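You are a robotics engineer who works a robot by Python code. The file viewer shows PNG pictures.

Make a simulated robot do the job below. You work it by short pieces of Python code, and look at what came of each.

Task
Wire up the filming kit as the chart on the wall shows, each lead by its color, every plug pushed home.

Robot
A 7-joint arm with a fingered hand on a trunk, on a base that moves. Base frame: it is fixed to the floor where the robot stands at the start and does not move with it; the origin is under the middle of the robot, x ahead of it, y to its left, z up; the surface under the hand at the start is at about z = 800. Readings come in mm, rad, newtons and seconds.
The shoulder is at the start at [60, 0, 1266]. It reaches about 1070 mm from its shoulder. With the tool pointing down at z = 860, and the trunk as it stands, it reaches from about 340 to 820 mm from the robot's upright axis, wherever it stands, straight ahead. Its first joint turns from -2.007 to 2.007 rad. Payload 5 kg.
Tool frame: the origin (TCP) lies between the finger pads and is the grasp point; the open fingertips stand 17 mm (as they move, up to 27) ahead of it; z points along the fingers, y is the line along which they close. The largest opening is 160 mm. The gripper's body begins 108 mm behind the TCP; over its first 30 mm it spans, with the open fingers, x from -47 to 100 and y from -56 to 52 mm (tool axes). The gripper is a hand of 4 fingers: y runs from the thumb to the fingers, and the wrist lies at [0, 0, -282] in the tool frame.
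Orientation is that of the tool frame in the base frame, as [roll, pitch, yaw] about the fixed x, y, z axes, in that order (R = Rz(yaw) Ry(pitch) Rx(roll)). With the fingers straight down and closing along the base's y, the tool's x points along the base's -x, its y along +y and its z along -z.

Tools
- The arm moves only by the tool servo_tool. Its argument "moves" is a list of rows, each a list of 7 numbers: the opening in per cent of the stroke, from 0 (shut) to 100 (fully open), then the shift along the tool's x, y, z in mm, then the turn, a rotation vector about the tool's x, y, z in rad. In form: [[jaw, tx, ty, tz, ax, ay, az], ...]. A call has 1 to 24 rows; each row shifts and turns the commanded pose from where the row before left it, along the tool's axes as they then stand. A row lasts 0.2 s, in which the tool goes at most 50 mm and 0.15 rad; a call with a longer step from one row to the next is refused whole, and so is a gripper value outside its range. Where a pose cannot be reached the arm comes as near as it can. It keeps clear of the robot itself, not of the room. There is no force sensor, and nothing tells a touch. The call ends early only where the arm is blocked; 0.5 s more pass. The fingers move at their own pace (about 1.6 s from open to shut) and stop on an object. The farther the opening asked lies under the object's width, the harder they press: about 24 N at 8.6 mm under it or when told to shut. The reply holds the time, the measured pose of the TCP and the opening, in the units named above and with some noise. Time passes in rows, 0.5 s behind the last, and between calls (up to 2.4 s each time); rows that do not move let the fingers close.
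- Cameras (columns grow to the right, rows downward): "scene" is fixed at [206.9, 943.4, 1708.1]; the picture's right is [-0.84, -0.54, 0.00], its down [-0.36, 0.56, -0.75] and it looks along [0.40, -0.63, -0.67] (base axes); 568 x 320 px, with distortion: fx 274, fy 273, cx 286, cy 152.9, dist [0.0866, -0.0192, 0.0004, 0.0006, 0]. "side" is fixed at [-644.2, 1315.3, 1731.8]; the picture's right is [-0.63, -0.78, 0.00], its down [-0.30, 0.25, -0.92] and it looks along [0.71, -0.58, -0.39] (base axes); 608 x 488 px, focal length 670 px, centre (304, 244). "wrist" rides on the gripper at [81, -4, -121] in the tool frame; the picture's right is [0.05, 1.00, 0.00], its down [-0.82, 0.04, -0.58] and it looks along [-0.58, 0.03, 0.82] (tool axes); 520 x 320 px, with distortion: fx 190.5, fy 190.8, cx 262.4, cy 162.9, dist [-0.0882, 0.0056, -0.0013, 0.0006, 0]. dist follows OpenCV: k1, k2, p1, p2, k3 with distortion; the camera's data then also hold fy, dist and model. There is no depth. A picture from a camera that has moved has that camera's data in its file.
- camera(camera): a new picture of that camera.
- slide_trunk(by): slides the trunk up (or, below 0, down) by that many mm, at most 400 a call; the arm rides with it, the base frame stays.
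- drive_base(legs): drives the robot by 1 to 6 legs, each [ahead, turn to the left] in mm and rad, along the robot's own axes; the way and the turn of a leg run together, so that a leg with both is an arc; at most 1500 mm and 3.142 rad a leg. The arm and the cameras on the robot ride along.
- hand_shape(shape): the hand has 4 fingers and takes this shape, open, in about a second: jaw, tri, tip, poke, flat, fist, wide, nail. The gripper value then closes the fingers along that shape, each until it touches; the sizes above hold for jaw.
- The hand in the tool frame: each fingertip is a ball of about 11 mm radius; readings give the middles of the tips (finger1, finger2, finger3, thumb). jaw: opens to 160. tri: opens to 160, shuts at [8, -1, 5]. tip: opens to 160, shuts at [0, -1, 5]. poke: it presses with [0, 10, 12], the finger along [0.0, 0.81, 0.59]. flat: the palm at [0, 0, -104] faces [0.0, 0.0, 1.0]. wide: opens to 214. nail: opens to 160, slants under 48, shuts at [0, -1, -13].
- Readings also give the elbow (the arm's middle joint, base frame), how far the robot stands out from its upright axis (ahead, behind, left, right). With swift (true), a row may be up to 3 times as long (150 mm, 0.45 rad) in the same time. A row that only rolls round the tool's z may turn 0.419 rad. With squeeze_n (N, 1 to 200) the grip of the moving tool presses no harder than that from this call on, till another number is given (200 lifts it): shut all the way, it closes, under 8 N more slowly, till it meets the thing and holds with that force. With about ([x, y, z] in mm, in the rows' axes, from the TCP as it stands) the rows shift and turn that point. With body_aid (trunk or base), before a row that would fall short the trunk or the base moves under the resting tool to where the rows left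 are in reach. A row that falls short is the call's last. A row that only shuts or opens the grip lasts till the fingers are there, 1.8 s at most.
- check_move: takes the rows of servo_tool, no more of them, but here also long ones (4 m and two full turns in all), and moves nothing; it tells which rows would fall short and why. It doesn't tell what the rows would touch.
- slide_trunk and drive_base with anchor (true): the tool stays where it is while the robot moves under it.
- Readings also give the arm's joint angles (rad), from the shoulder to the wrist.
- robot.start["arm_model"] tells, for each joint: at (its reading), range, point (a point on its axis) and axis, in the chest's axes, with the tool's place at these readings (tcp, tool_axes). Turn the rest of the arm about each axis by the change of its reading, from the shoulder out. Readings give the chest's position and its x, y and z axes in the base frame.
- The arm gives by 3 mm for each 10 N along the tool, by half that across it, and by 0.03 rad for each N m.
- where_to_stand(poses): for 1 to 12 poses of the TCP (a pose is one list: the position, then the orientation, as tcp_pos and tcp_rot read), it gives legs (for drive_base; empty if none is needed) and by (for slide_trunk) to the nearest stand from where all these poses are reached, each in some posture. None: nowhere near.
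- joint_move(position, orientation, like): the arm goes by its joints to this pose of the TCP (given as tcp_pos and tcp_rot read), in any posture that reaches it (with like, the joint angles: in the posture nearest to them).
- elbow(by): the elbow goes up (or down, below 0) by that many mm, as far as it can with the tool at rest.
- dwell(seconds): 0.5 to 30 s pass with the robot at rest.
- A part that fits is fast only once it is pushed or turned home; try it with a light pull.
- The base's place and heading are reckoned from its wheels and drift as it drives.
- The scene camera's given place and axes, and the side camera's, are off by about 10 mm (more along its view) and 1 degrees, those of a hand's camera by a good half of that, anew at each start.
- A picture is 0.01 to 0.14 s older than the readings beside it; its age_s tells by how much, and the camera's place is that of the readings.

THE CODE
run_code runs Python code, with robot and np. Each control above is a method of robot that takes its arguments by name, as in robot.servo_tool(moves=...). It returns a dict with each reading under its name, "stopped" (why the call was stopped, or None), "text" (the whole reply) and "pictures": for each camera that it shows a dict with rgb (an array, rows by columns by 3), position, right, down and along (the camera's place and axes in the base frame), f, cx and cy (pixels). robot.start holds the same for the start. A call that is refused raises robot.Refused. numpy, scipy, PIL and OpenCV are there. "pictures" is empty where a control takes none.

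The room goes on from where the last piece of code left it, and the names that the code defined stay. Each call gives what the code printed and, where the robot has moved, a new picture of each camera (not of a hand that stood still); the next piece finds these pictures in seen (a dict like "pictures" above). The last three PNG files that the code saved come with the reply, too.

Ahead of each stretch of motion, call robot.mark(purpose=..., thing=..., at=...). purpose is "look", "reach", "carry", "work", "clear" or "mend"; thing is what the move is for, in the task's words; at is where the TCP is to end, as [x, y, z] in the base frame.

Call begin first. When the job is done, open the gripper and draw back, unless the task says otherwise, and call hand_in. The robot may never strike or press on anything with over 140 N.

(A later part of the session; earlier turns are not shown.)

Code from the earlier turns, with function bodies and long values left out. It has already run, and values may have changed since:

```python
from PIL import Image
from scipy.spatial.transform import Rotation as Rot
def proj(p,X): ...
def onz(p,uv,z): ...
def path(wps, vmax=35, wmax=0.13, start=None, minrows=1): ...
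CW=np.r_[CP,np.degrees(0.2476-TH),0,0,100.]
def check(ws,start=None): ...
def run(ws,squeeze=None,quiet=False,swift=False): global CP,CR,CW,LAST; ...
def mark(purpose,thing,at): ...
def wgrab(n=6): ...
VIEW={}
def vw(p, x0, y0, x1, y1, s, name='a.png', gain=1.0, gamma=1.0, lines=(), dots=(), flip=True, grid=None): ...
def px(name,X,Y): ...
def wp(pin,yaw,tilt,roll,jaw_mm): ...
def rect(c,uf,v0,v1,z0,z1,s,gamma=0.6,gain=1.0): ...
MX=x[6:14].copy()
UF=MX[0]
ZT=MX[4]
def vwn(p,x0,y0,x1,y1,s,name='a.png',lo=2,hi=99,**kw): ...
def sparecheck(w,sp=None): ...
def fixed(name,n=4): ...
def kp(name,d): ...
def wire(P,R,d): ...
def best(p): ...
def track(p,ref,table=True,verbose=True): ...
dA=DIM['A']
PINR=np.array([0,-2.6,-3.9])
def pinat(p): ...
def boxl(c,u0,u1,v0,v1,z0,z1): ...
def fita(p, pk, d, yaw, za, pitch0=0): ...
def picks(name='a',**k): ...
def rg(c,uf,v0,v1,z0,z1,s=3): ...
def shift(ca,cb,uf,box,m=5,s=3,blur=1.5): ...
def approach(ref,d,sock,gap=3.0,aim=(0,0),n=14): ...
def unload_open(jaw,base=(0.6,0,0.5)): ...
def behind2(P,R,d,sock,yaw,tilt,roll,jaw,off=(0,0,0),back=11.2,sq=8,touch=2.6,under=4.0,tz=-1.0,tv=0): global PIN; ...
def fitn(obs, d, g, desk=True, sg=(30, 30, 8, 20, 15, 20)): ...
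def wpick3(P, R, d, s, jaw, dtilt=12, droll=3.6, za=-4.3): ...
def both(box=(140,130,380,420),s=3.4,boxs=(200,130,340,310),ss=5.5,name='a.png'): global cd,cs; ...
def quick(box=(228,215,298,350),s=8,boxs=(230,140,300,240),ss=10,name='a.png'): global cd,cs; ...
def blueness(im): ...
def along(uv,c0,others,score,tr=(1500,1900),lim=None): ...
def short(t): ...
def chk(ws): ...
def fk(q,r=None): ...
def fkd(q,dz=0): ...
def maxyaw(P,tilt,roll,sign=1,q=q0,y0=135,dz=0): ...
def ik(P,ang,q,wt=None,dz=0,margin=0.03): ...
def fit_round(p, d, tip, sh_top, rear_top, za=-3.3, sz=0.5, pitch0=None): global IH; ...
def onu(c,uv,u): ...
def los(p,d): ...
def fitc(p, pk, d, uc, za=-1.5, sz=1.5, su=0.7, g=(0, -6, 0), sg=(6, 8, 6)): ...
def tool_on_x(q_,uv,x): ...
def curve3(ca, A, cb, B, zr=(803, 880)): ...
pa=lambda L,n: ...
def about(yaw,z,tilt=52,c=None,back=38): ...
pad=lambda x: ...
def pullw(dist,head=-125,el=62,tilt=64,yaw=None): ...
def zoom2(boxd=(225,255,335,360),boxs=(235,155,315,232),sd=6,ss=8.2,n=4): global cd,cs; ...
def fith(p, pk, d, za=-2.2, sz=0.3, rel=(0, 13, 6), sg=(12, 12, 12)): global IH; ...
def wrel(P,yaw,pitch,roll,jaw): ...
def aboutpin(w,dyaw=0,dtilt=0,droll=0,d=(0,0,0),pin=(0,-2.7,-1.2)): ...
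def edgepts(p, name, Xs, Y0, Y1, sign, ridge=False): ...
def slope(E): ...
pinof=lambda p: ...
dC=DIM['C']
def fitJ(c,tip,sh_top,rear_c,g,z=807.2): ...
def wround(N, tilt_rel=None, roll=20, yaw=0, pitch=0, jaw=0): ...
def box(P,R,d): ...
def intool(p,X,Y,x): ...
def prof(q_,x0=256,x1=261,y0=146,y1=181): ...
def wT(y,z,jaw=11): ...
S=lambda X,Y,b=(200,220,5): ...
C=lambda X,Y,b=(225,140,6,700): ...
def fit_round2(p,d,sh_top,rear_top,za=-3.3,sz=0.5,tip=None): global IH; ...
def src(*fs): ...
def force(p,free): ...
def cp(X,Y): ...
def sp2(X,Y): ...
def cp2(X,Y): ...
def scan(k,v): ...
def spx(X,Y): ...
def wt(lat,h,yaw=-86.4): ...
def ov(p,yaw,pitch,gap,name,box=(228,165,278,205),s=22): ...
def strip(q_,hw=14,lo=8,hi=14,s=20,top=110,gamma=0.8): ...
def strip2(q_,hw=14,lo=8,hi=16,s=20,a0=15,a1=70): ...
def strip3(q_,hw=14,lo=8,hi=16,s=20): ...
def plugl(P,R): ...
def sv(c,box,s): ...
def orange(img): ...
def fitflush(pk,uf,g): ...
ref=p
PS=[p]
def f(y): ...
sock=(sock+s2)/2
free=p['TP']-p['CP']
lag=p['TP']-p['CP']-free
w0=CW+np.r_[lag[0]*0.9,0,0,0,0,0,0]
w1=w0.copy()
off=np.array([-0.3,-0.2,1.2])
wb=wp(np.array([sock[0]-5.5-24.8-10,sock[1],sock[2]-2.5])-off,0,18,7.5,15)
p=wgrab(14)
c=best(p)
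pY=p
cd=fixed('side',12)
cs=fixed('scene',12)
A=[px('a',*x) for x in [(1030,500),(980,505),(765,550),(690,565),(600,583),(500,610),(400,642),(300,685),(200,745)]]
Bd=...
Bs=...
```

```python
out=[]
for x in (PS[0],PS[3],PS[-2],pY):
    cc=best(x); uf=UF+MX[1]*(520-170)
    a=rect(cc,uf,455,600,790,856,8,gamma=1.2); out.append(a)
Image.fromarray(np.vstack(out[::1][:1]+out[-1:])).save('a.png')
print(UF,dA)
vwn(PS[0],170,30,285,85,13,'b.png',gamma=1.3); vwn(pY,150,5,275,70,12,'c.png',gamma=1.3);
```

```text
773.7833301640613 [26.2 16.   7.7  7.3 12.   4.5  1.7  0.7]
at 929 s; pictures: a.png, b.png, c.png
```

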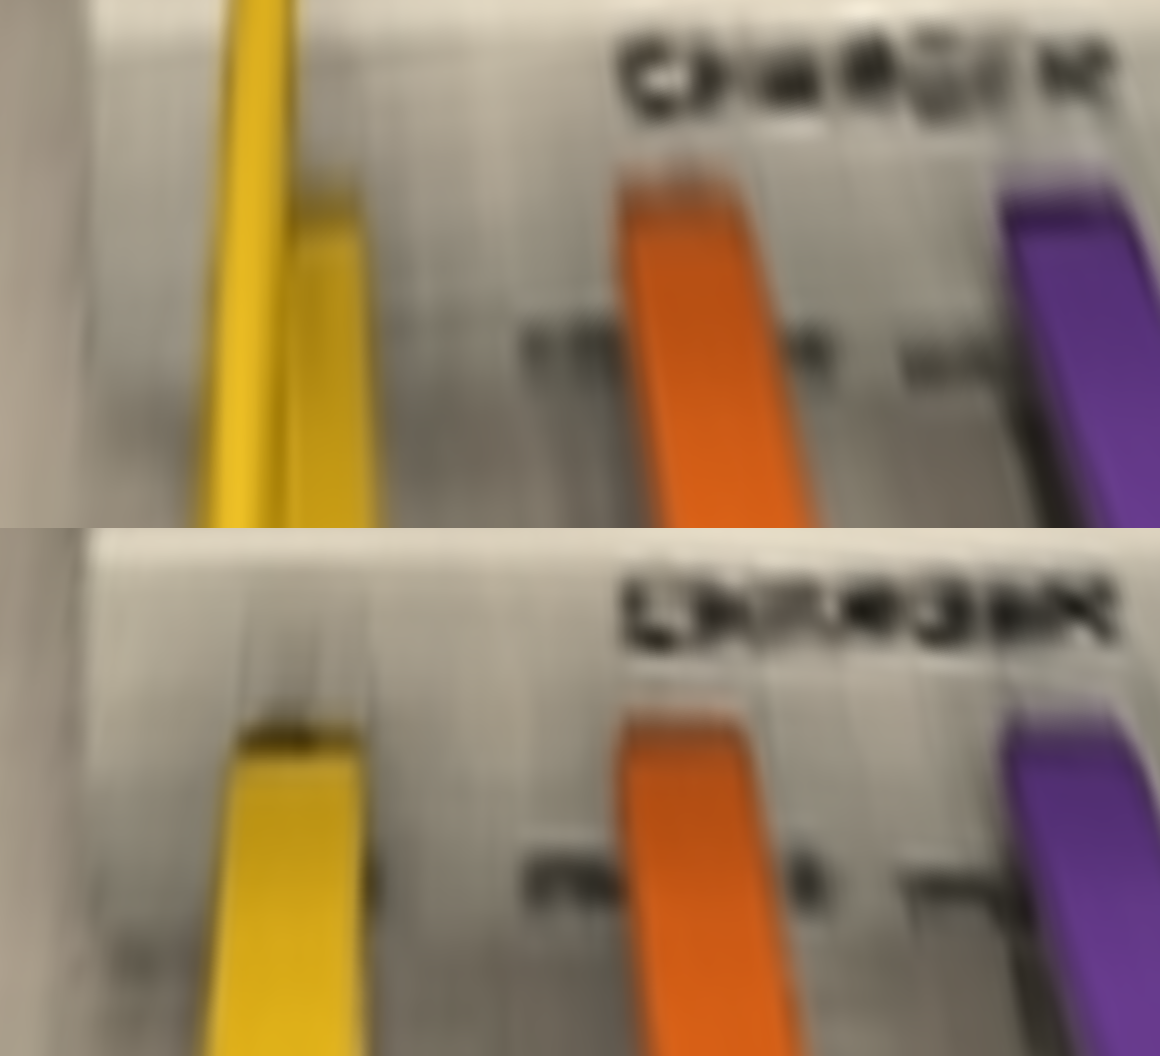

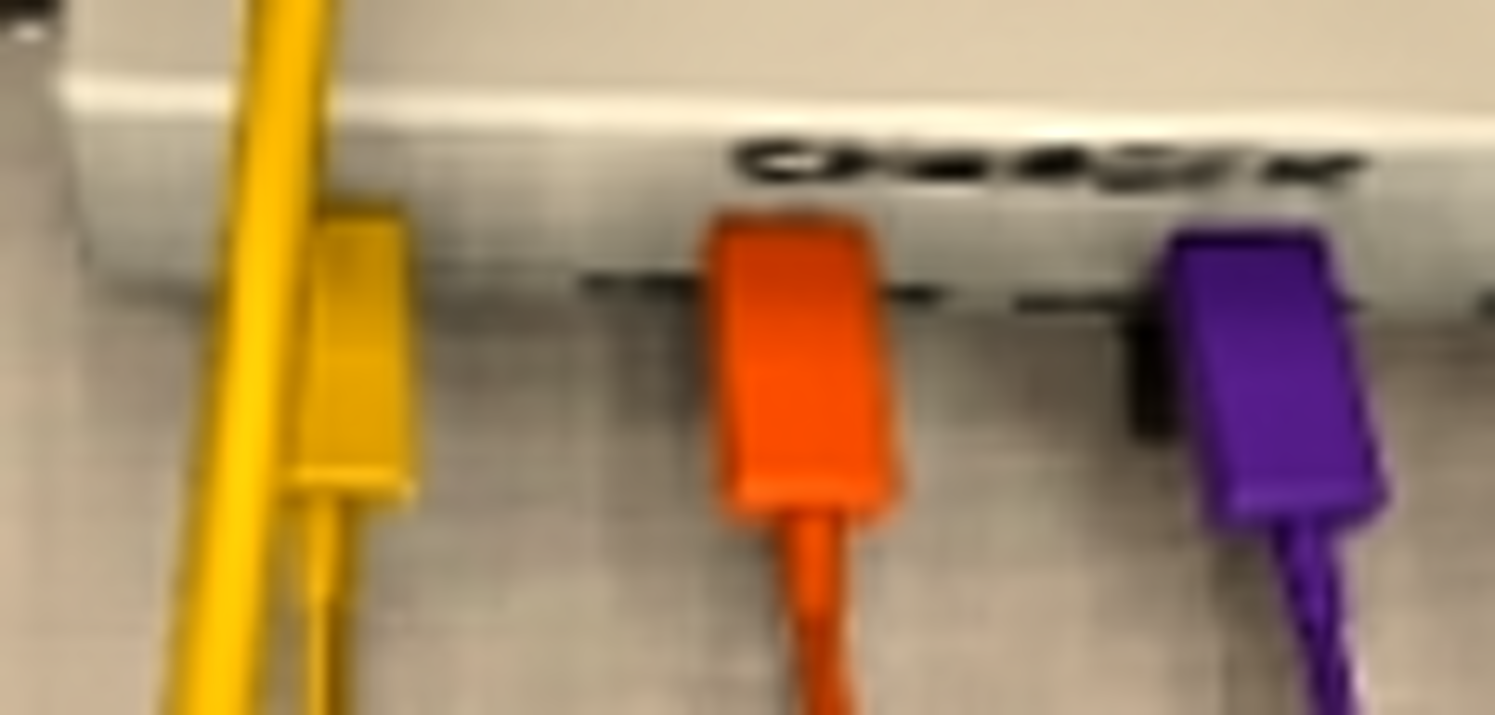

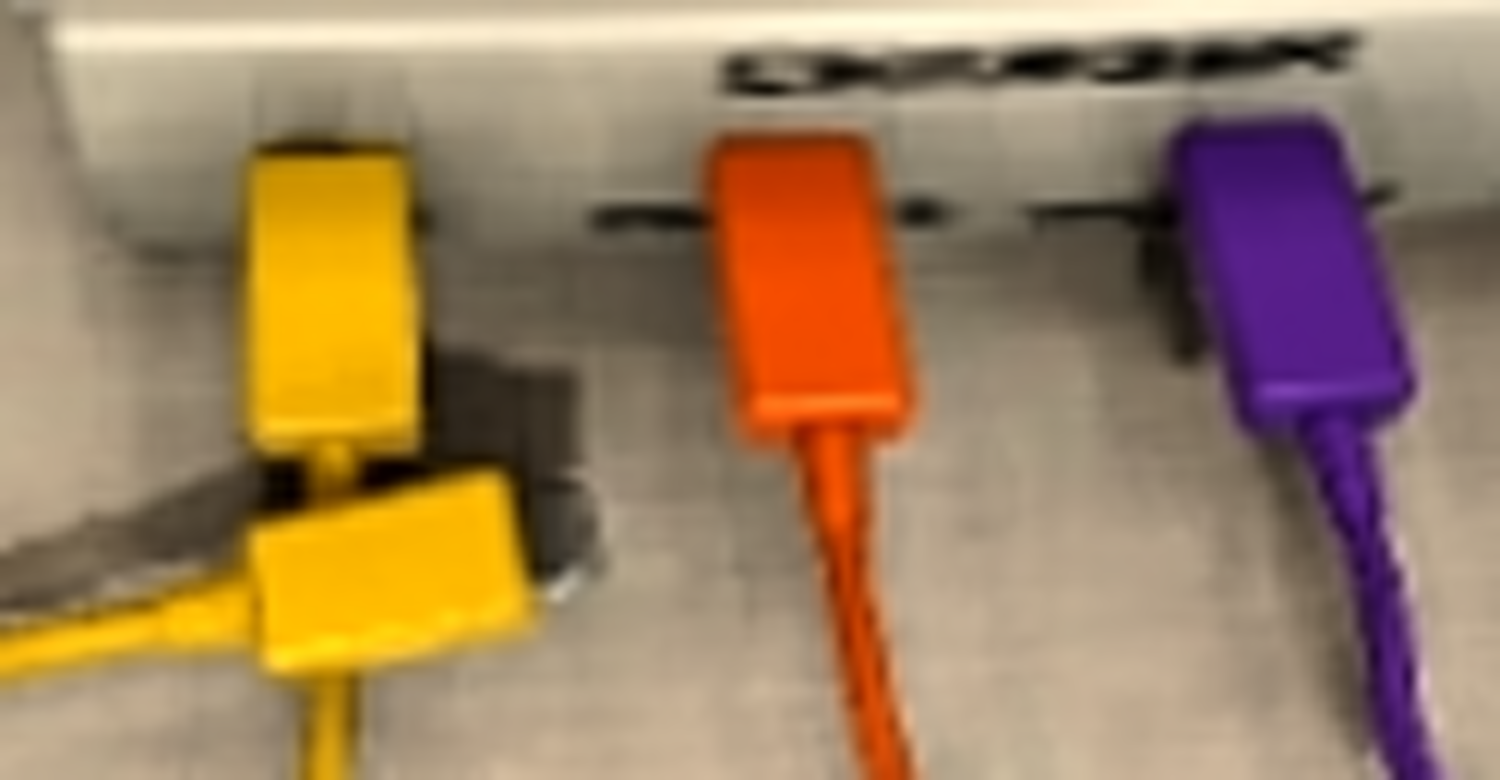

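```python
PIN=PINR.copy()
wg=wp([721,623,806.5],-52,14,4.5,20); wh=wg+[0,0,42,0,0,0,0]
wps=[CW+[-25,6,0,-3,0,0,0],[728,600,950,-25,16,6,12.5],np.r_[wh[:2]+[0,-2],890,-47,14,4.5,12.5],wh]
ws=path(wps,vmax=28,wmax=0.11); print(len(ws)); print(check(ws+[wg]))
sp=np.array([sparecheck(w,[[30,124,-14],0,[-30,124,-14]])+sparecheck(w,[[30,100,-100],0,[-30,100,-100]]) for w in ws+[wg]]); print(np.c_[np.array(ws+[wg])[:,:4],sp[:,0],sp[:,2]].round(0))
print(sparecheck(wg,[[30,94,4],0,[-30,94,4]]))
```

```text
11
every row is in reach
fingertips at the last pose, as now bent (base frame): [[614.0, 888.0, 820.0], [571.0, 787.0, 817.0], [659.0, 851.0, 836.0], [546.0, 757.0, 816.0]]
[[ 771.  567.  980.   -1.  798.  687. 1019.  770.  653. 1097.]
 [ 750.  576.  978.   -6.  787.  692. 1017.  757.  661. 1095.]
 [ 739.  584.  971.  -12.  788.  697. 1008.  756.  669. 1087.]
 [ 732.  592.  962.  -18.  794.  699.  998.  760.  675. 1077.]
 [ 728.  599.  951.  -24.  801.  699.  986.  766.  679. 1066.]
 [ 726.  606.  940.  -30.  809.  698.  973.  773.  682. 1054.]
 [ 725.  613.  927.  -36.  818.  696.  959.  781.  683. 1039.]
 [ 724.  618.  910.  -42.  825.  692.  941.  789.  683. 1022.]
 [ 724.  622.  885.  -48.  832.  685.  916.  795.  680.  997.]
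 [ 724.  624.  858.  -51.  835.  681.  889.  798.  678.  970.]
 [ 724.  624.  845.  -52.  836.  679.  875.  799.  676.  957.]
 [ 724.  624.  803.  -52.  836.  679.  833.  799.  676.  915.]]
[array([816. , 657.9, 813.7]), array([781.1, 704.4, 799.2])]
at 929 s; pictures: scene, wrist, side
```

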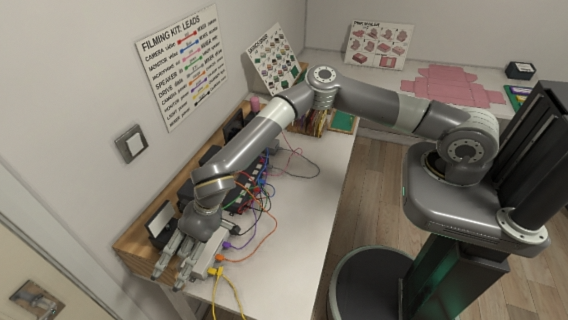

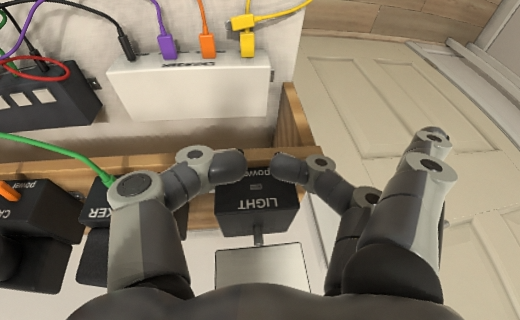

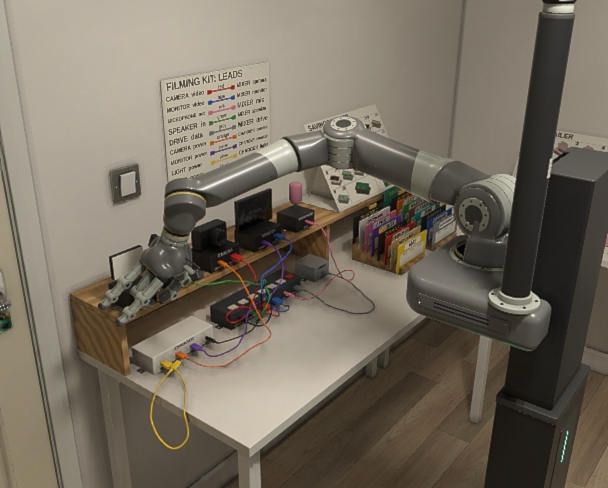

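```python
mark('mend','yellow lead',wg)
run(ws,quiet=True)
p=wgrab(10); print((p['tcp']-p['CP']).round(2),p['tips']); c=best(p)
X=np.array([[728,578,827],[727,588,823],[725,600,818],[723,612,812],[720.5,628,806],[712,644,799]])
vw(p,170,40,350,210,6,'a.png',dots=[(proj(c,X),(255,0,0))],lines=[(proj(c,np.array([[650,635,ZT],[820,635,ZT]])),(0,255,0))])
```

```text
[0.54 0.67 1.37] [[ 28.8 122.8 -12.7]
 [  1.1  20.1 -11.1]
 [-29.9 124.4 -14.8]
 [ -0.2 -21.8 -13.5]]
at 932 s; pictures: scene, wrist, side, a.png
```

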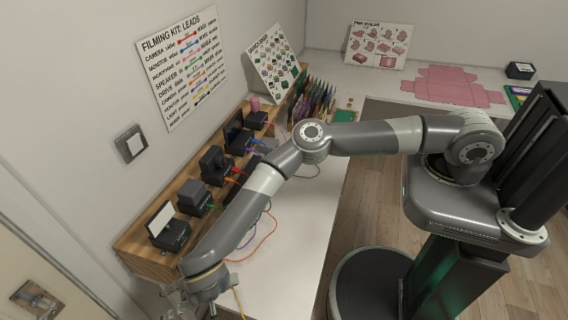

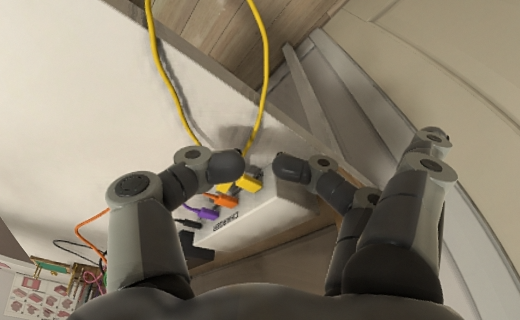

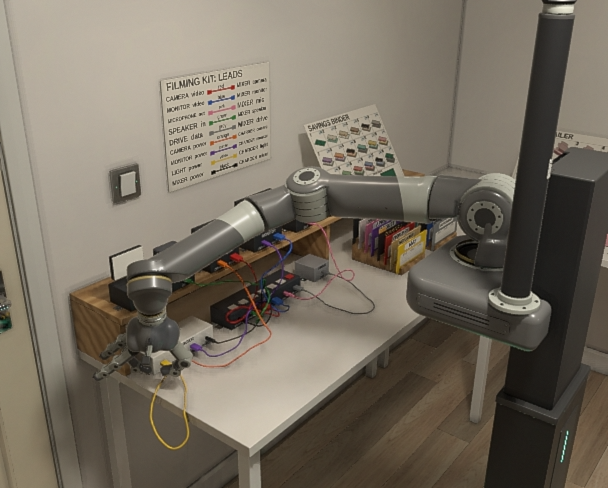

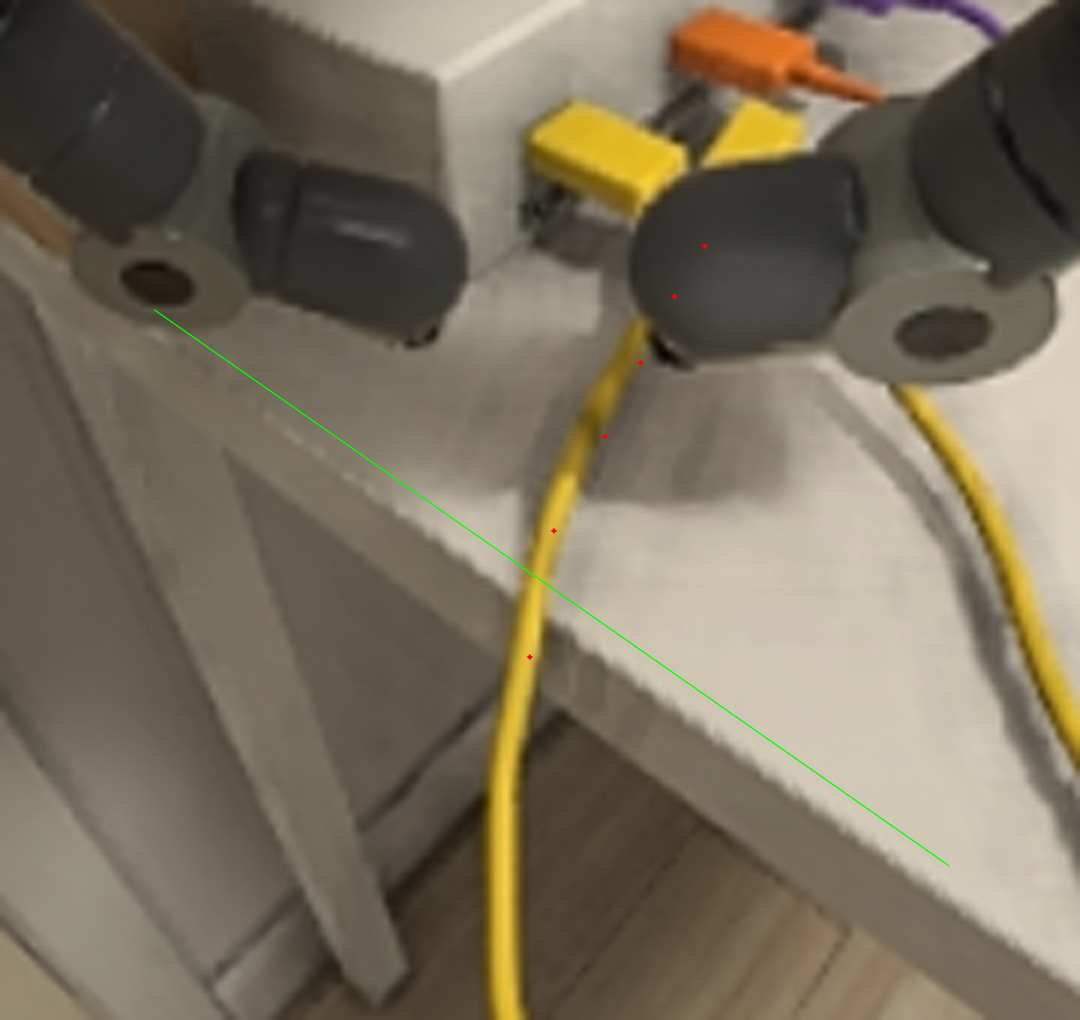

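```python
A2=[px('a',*x) for x in [(645,322),(615,380),(590,430),(567,485),(548,540),(533,610),(520,680),(503,790)]]
VIEW['z']=(195,0,10,1350,750,True)
B2=[px('z',*x) for x in [(765,550),(690,565),(600,583),(500,610),(400,642),(300,685),(200,745),(150,785)]]
print(curve3(c,A2,best(pY),B2,zr=(780,850)).round(1))
print(curve3(c,A2,cd,Bd,zr=(780,850)).round(1))
print([onz(c,px('a',*x),ZT).round(1) for x in [(330,470),(520,595),(800,800)]])
print([onz(c,x,804.2).round(1) for x in A2[3:6]])
```

```text
[[718.5 607.8 836.2   0.8]
 [721.5 611.1 825.    1.3]
 [724.4 614.  814.2   1.6]
 [727.1 617.  801.5   1.4]
 [729.6 619.8 787.5   0.6]
 [720.5 633.9 791.2   0.1]
 [714.6 644.  789.5   0. ]
 [708.3 655.9 780.    5.1]]
[[728.1 594.5 821.2   0.1]
 [726.8 604.3 816.2   0.1]
 [726.1 611.9 811.2   0.1]
 [723.7 620.8 807.8   0.1]
 [720.8 629.1 804.5   0. ]
 [716.2 638.3 800.5   0.1]
 [712.  646.4 795.5   0. ]
 [706.  657.8 786.2   0.1]]
[array([760. , 640.2, 802.4]), array([718.5, 638.4, 802.4]), array([669.1, 639.2, 802.4])]
[array([725.6, 618.6, 804.2]), array([720.9, 628.9, 804.2]), array([714.4, 640. , 804.2])]
at 932 s; pictures: none, as the robot has not moved
```

```python
wg=wp(np.array([720,629.5,806.6])-[0.3,0.3,1.0],-56,15,4.5,13); wm=wg+[0,0,12,0,0,0,0]; wm[6]=17/1.6
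print(wg.round(1),sparecheck(wg,[[30,94,4],0,[-30,94,4]]))
mark('mend','yellow lead',wg)
run(path([wm,wg],vmax=14),quiet=True)
p=wgrab(8); print((p['tcp']-p['CP']).round(2),np.degrees(Rot.from_matrix(p['R']@p['CR'].T).as_rotvec()).round(2),p['tips']); c=best(p)
vw(p,200,100,320,215,9,'a.png',gamma=0.8)
```

```text
[722.7 630.  802.  -56.   15.    4.5   8.1] [array([816.9, 657.3, 813.3]), array([785.5, 706.1, 797.8])]
[-0.06 -0.23  1.65] [0.07 0.09 0.04] [[ 30.2 120.4 -10.9]
 [  0.2  16.  -11.9]
 [-29.8 120.6 -10.6]
 [  0.7 -19.2 -14.5]]
at 933 s; pictures: scene, wrist, side, a.png
```

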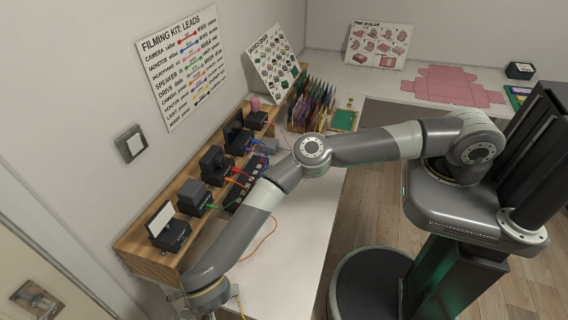

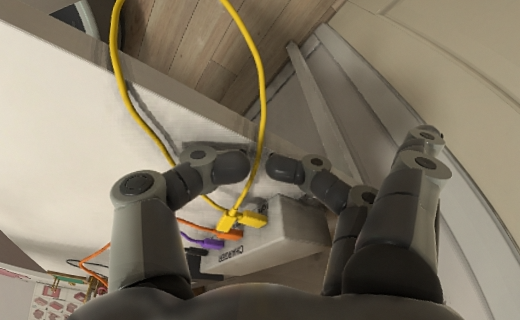

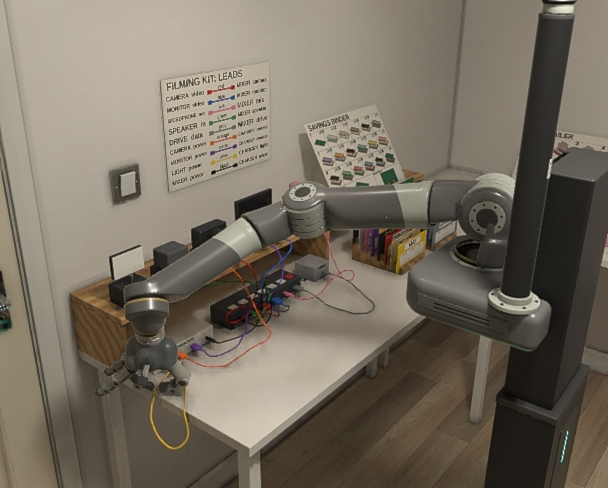

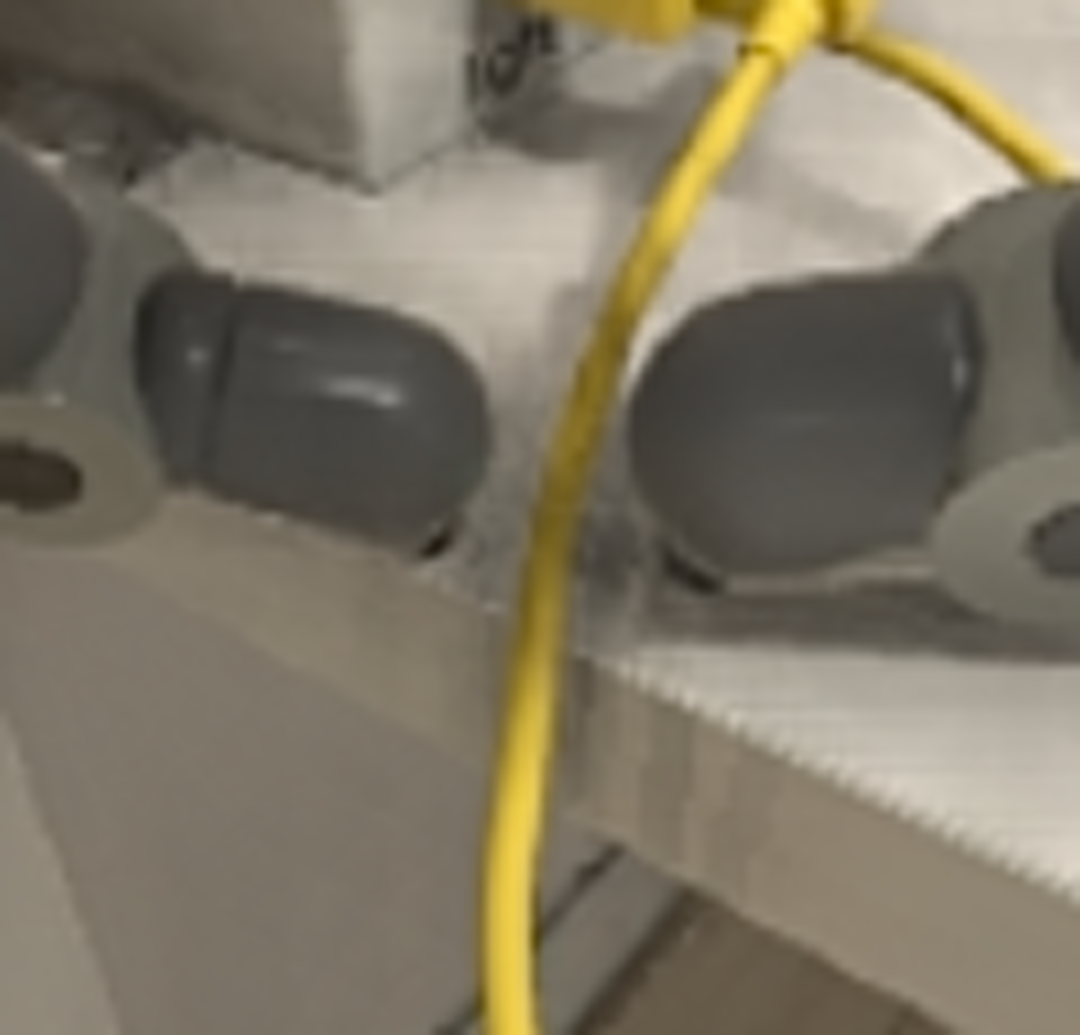

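```python
w1=CW.copy(); w1[6]=0
run([w1],squeeze=5)
mark('mend','yellow lead',np.array([545,545,806,0,12,4.5,0.]))
run([w1+[0,0,5,0,0,0,0],w1+[-1,-2,14,0,0,1,0],w1+[-4,-5,26,1,0,2,0],w1+[-8,-8,36,2,0,2.5,0]],squeeze=8)
p=wgrab(6); c=best(p); vw(p,170,60,350,260,5,'a.png',gamma=0.8)
```

```text
t 934.2 cmd [722.7 630.  802.  -56.   15.    4.5   0. ] err [0.  0.1 1.7] [0.07 0.09 0.04] w 0.1 q [-0.25  1.66  1.18  0.98 -2.14  1.54  0.29] tips [0.2, 7.0, -9.0] [0.2, -11.1, -11.2]
t 935.5 cmd [714.7 622.  838.  -54.   15.    7.    0. ] err [-0.3 -0.8  1.6] [-0.07 -0.12  0.1 ] w 0.1 q [-0.16  1.59  1.19  1.18 -2.19  1.55  0.36] tips [-0.6, 8.4, -10.0] [0.2, -11.1, -11.2]
at 936 s; pictures: scene, wrist, side, a.png
```

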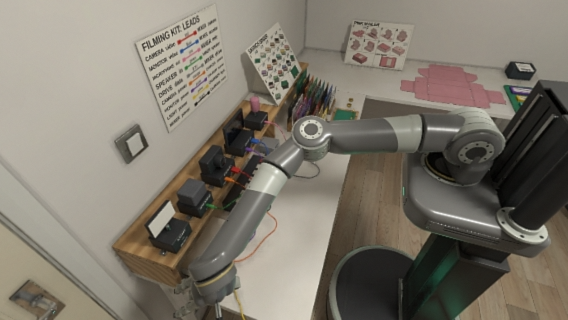

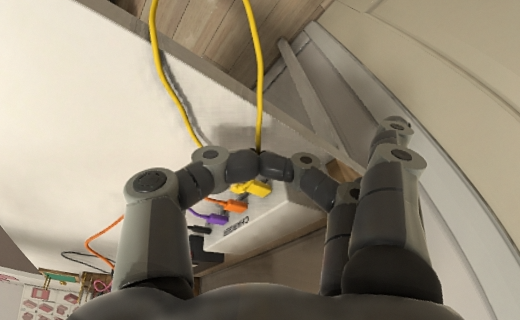

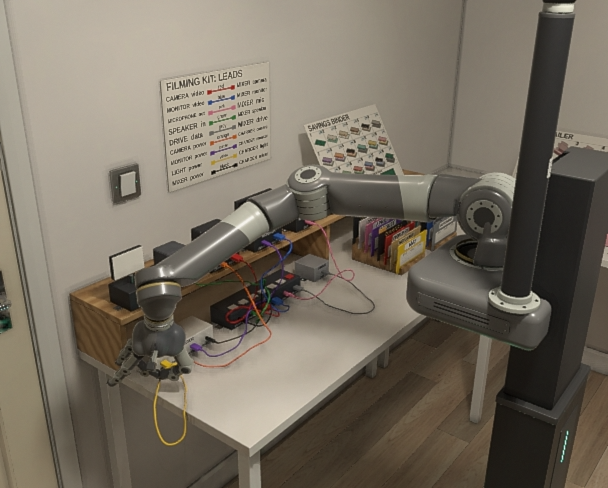

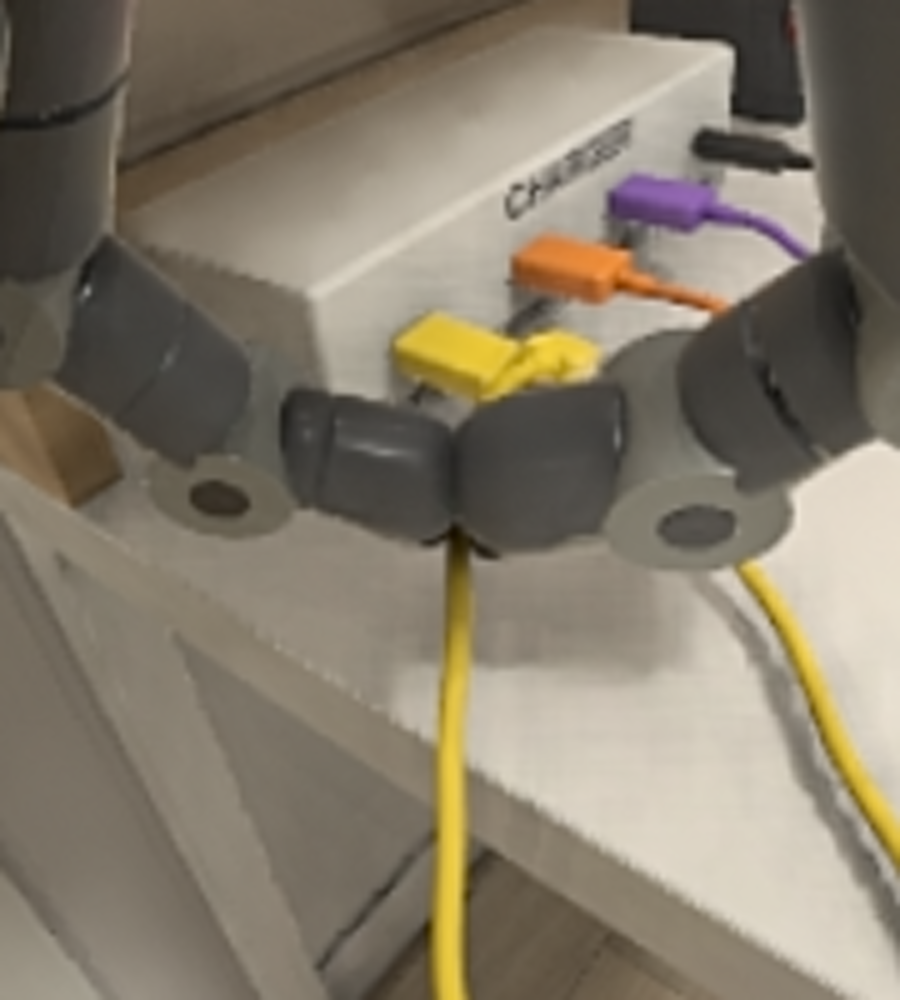

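```python
wend=wp([505,485,826],-25,13,7,0)
wps=[wp([695,612,880],-52,15,7,0),wp([620,555,900],-40,14,7,0),wp([545,485,885],-27,13,7,0),wp([522,478,852],-25,13,7,0),wend]
ws=path(wps,vmax=26,wmax=0.1); print(len(ws)); print(check(ws))
mark('mend','yellow plug',wend)
run(ws,quiet=True)
p=wgrab(6); c=best(p); vw(p,170,100,350,300,5,'a.png',gamma=0.9)
cd=fixed('side',4); cs=fixed('scene',4)
Image.fromarray(np.hstack([vw(cd,140,320,310,450,5,None,flip=False,gamma=0.8),vw(cs,195,200,325,330,5,None,flip=False,gamma=0.8)[:650] if False else np.pad(vw(cs,195,200,325,320,5,None,flip=False,gamma=0.8),((0,50),(0,0),(0,0)))])).save('b.png')
```

```text
14
every row is in reach
fingertips at the last pose, as now bent (base frame): [[376.0, 695.0, 828.0], [382.0, 596.0, 834.0], [433.0, 680.0, 840.0], [378.0, 578.0, 834.0]]
at 939 s; pictures: scene, wrist, side, a.png, b.png
```

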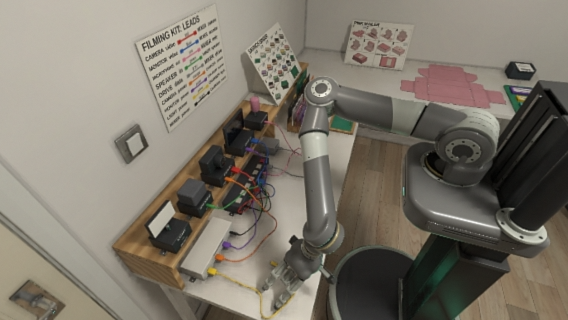

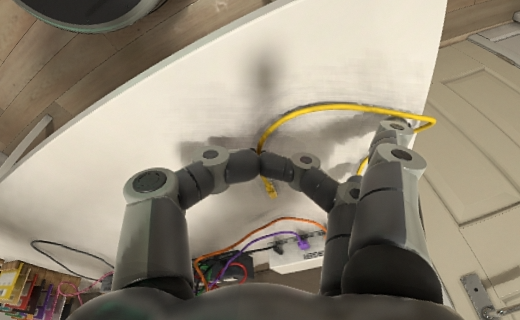

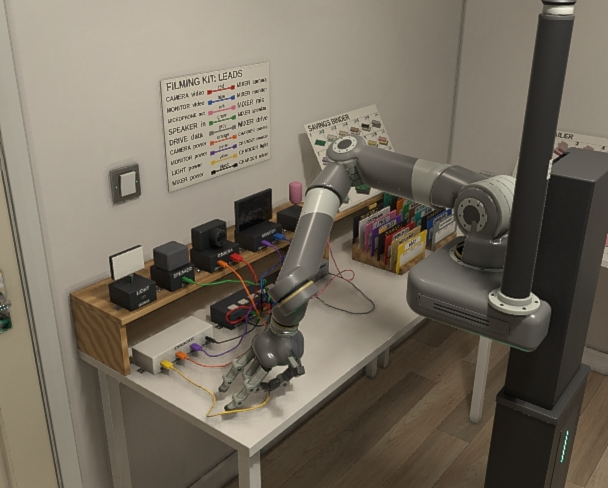

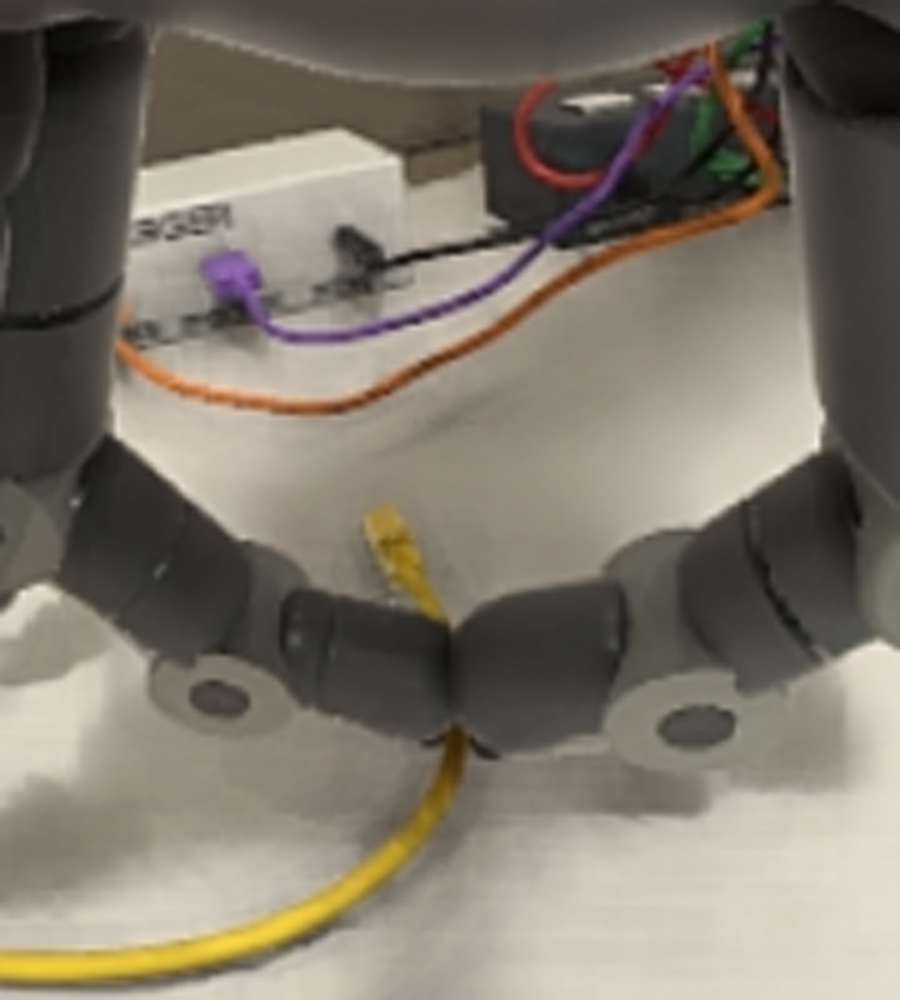

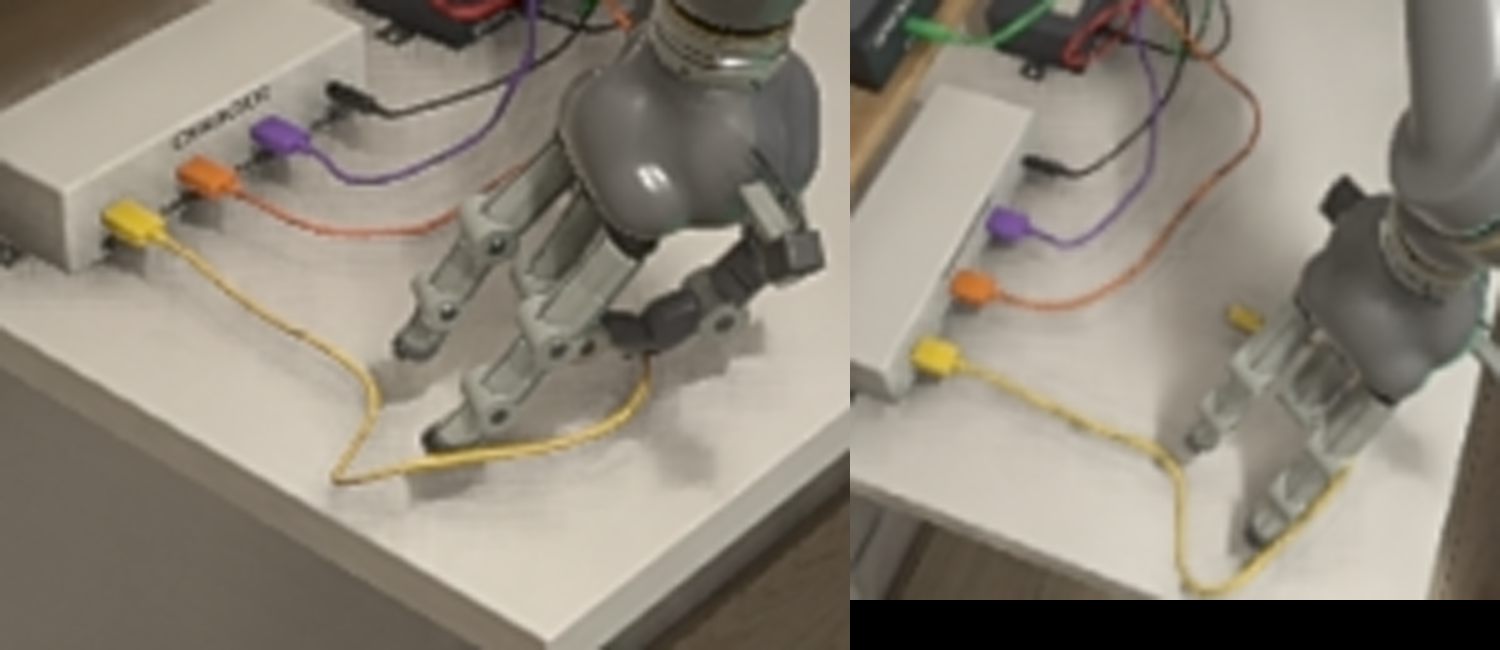

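```python
p=wgrab(12); c=best(p)
vwn(p,255,170,290,205,26,'a.png',gamma=1.0)
print(onz(c,px('a',380,150),ZT+5), onz(c,px('a',470,480),ZT+5))
```

```text
[604.255 469.322 807.42 ] [575.082 475.036 807.42 ]
at 939 s; pictures: a.png
```

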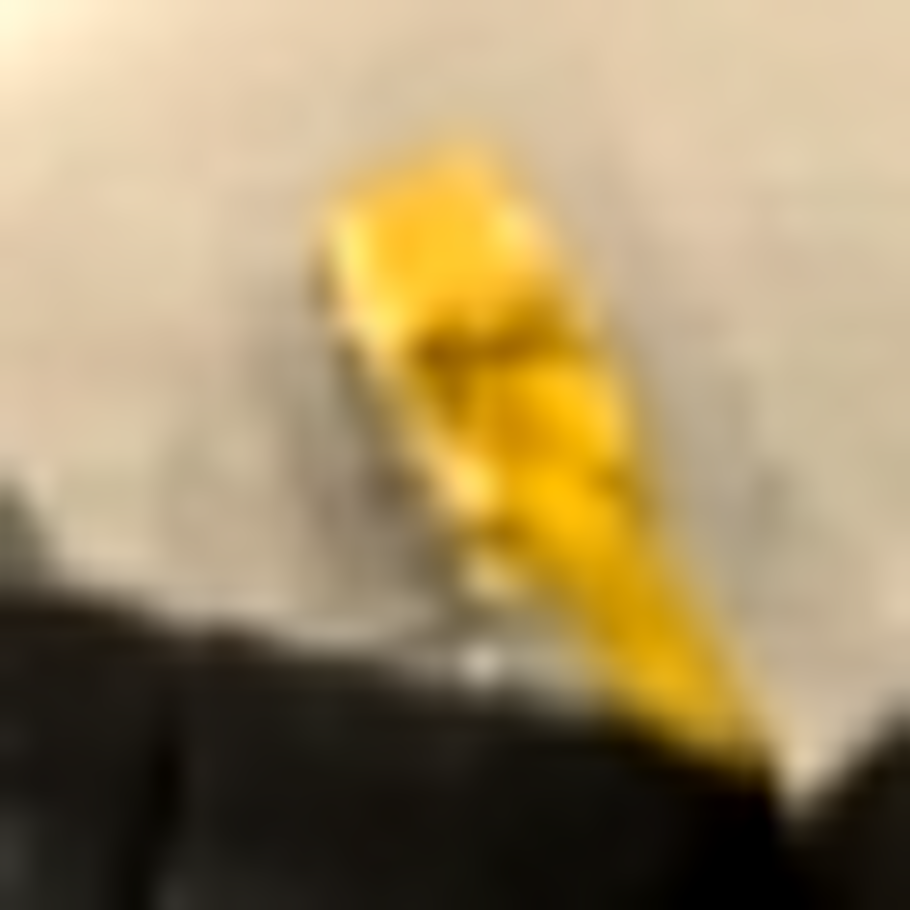

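```python
w1=CW+[0,0,-2,0,0,0,0]; w1[6]=12/1.6
wh=wp([578,474,848],-12,12,4.5,22)
mark('reach','yellow plug',wp([580,474,806.5],-12,12,4.5,14))
run([w1],squeeze=200,quiet=True)
run(path([wp([530,481,843],-20,12.5,6,18),wh],vmax=22),quiet=True)
p=wgrab(10); c=best(p); vw(p,190,60,330,200,7,'a.png',gamma=1.0)
```

```text
at 941 s; pictures: scene, wrist, side, a.png
```

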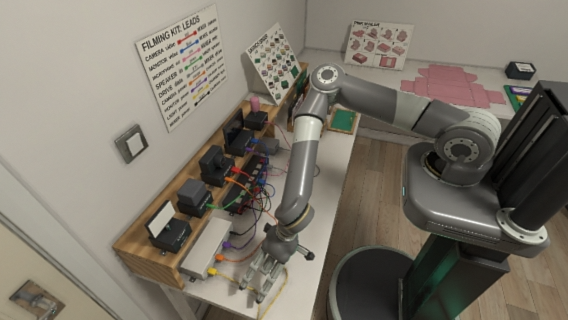

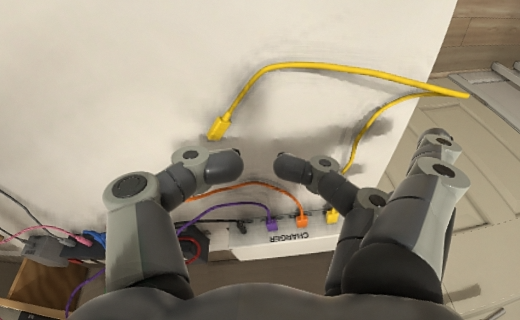

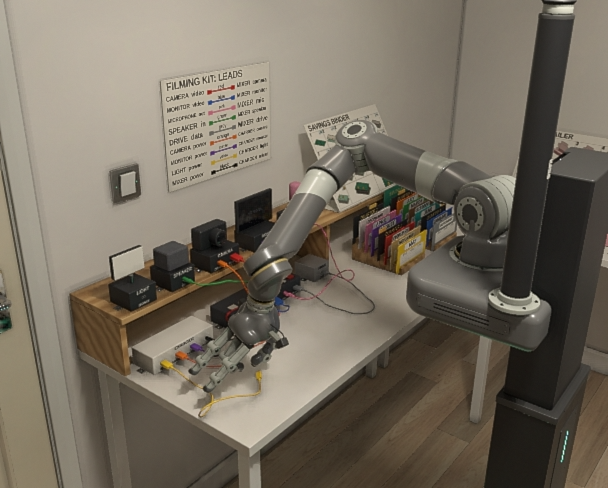

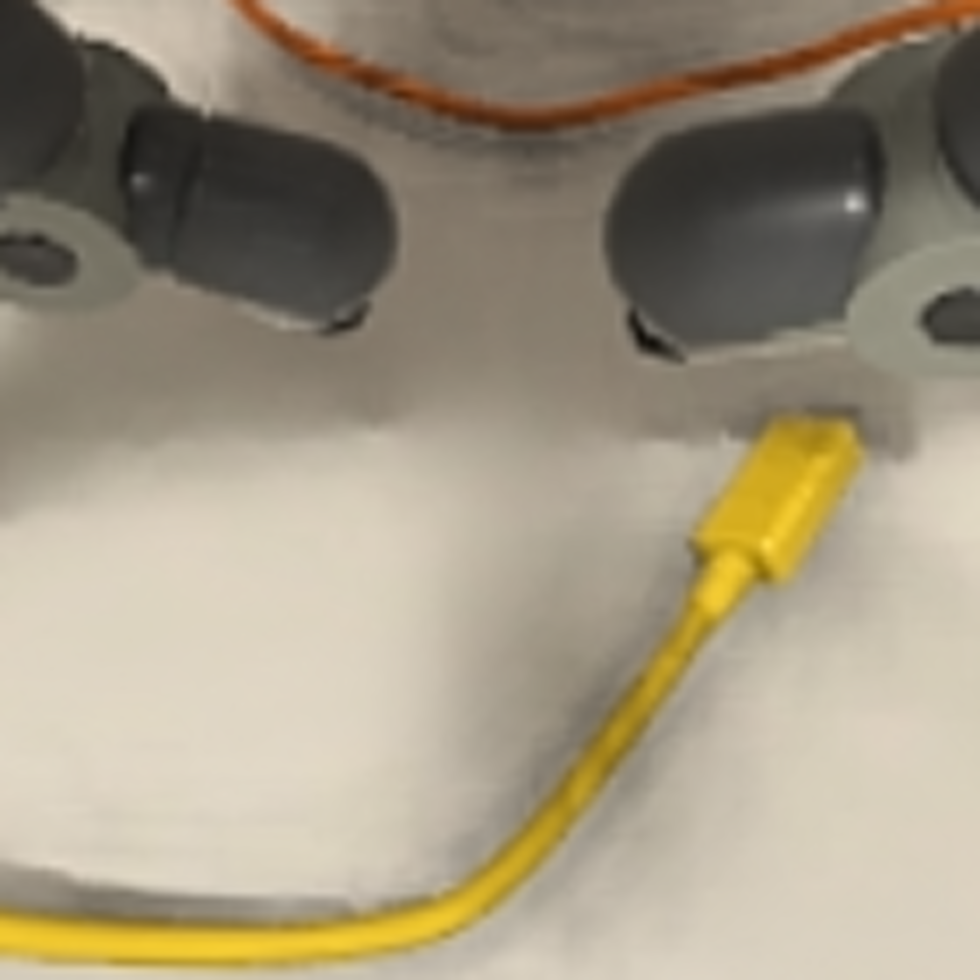

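```python
p=wgrab(16); c=best(p)
vwn(p,198,105,242,150,22,'a.png',gamma=1.0)
cd=fixed('side',12); vw(cd,245,360,275,395,26,'b.png',flip=False,gamma=0.9);
print(onz(c,px('a',620,250),ZT+6), onz(c,px('a',380,680),ZT+6))
```

```text
[582.722 431.956 808.42 ] [562.975 449.007 808.42 ]
at 941 s; pictures: a.png, b.png
```

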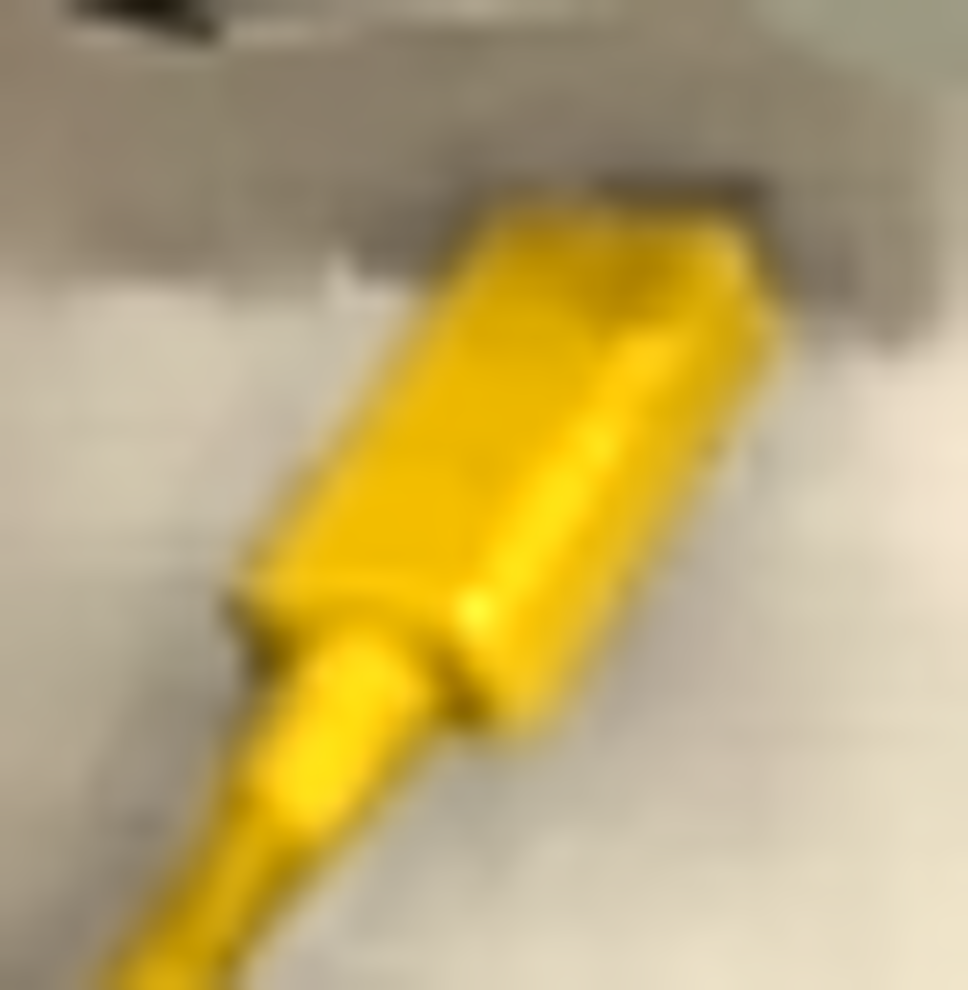

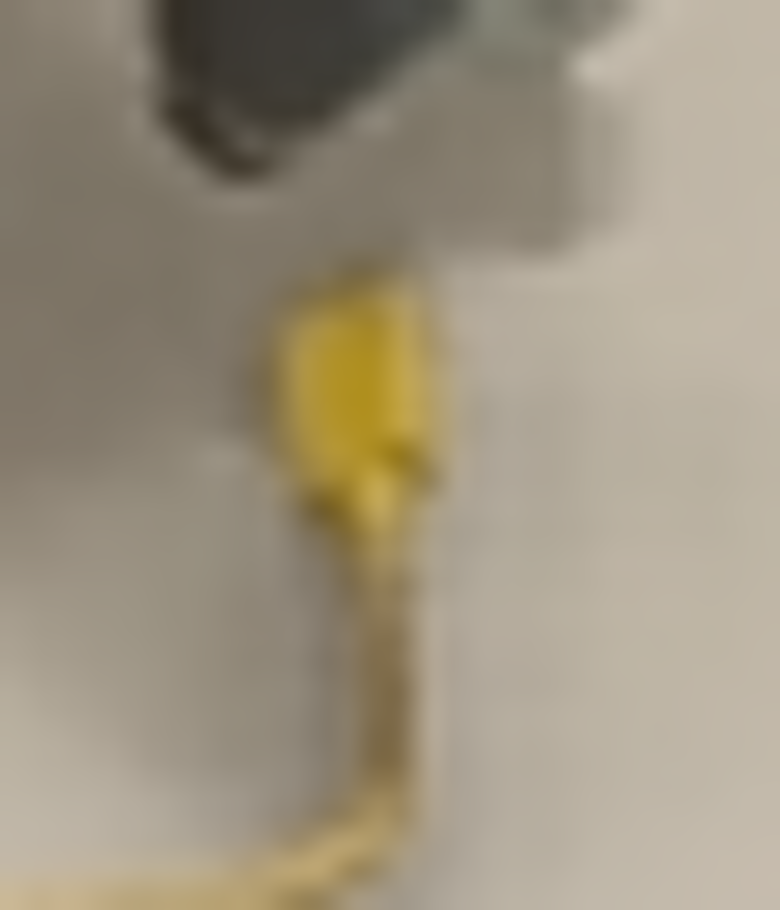

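```python
pk=picks('a',flt=(495,205),frt=(730,215),frb=(788,330),rlt=(228,592),rrt=(465,612),rrb=(520,742),nrt=(765,182))
pks=picks('b',rlt=(290,485),rrt=(405,445),flt=(275,330),frt=(385,275))
Py,Ry_=fitn([(c,pk,0.4)],dC,np.r_[583,432,807,-42,-5,-35],sg=(30,30,8,20,10,20))
Py,Ry_=fitn([(c,pk,0.4),(cd,pks,1.0)],dC,np.r_[583,432,807,-42,-5,-35],sg=(30,30,8,20,10,20))
vwn(p,198,105,242,150,22,'a.png',lines=[(proj(c,l),(0,255,0)) for l in wire(Py,Ry_,dC)])
vw(cd,245,360,275,395,26,'b.png',flip=False,gamma=0.9,lines=[(proj(cd,l),(0,255,0)) for l in wire(Py,Ry_,dC)]);
print({k:(Py+Ry_@kp(k,dC)).round(1) for k in ('rlt','rlb','rrt','rrb','flt','flb','frt','frb')})
```

```text
shoulder [581.4 431.8 808. ] ang [-44.8  -1.9 -29.4] rear [563.8 449.2 808.9] cost 10.6
shoulder [581.6 431.7 807.9] ang [-44.9  -1.6 -29.2] rear [564.  449.2 808.6] cost 14.2
{'rlt': array([568.7, 454. , 808.2]), 'rlb': array([566.6, 452. , 803. ]), 'rrt': array([561.4, 446.4, 814.1]), 'rrb': array([559.2, 444.4, 808.9]), 'flt': array([586.3, 436.5, 807.5]), 'flb': array([584.1, 434.5, 802.3]), 'frt': array([579. , 428.9, 813.4]), 'frb': array([576.8, 426.9, 808.2])}
at 941 s; pictures: a.png, b.png
```

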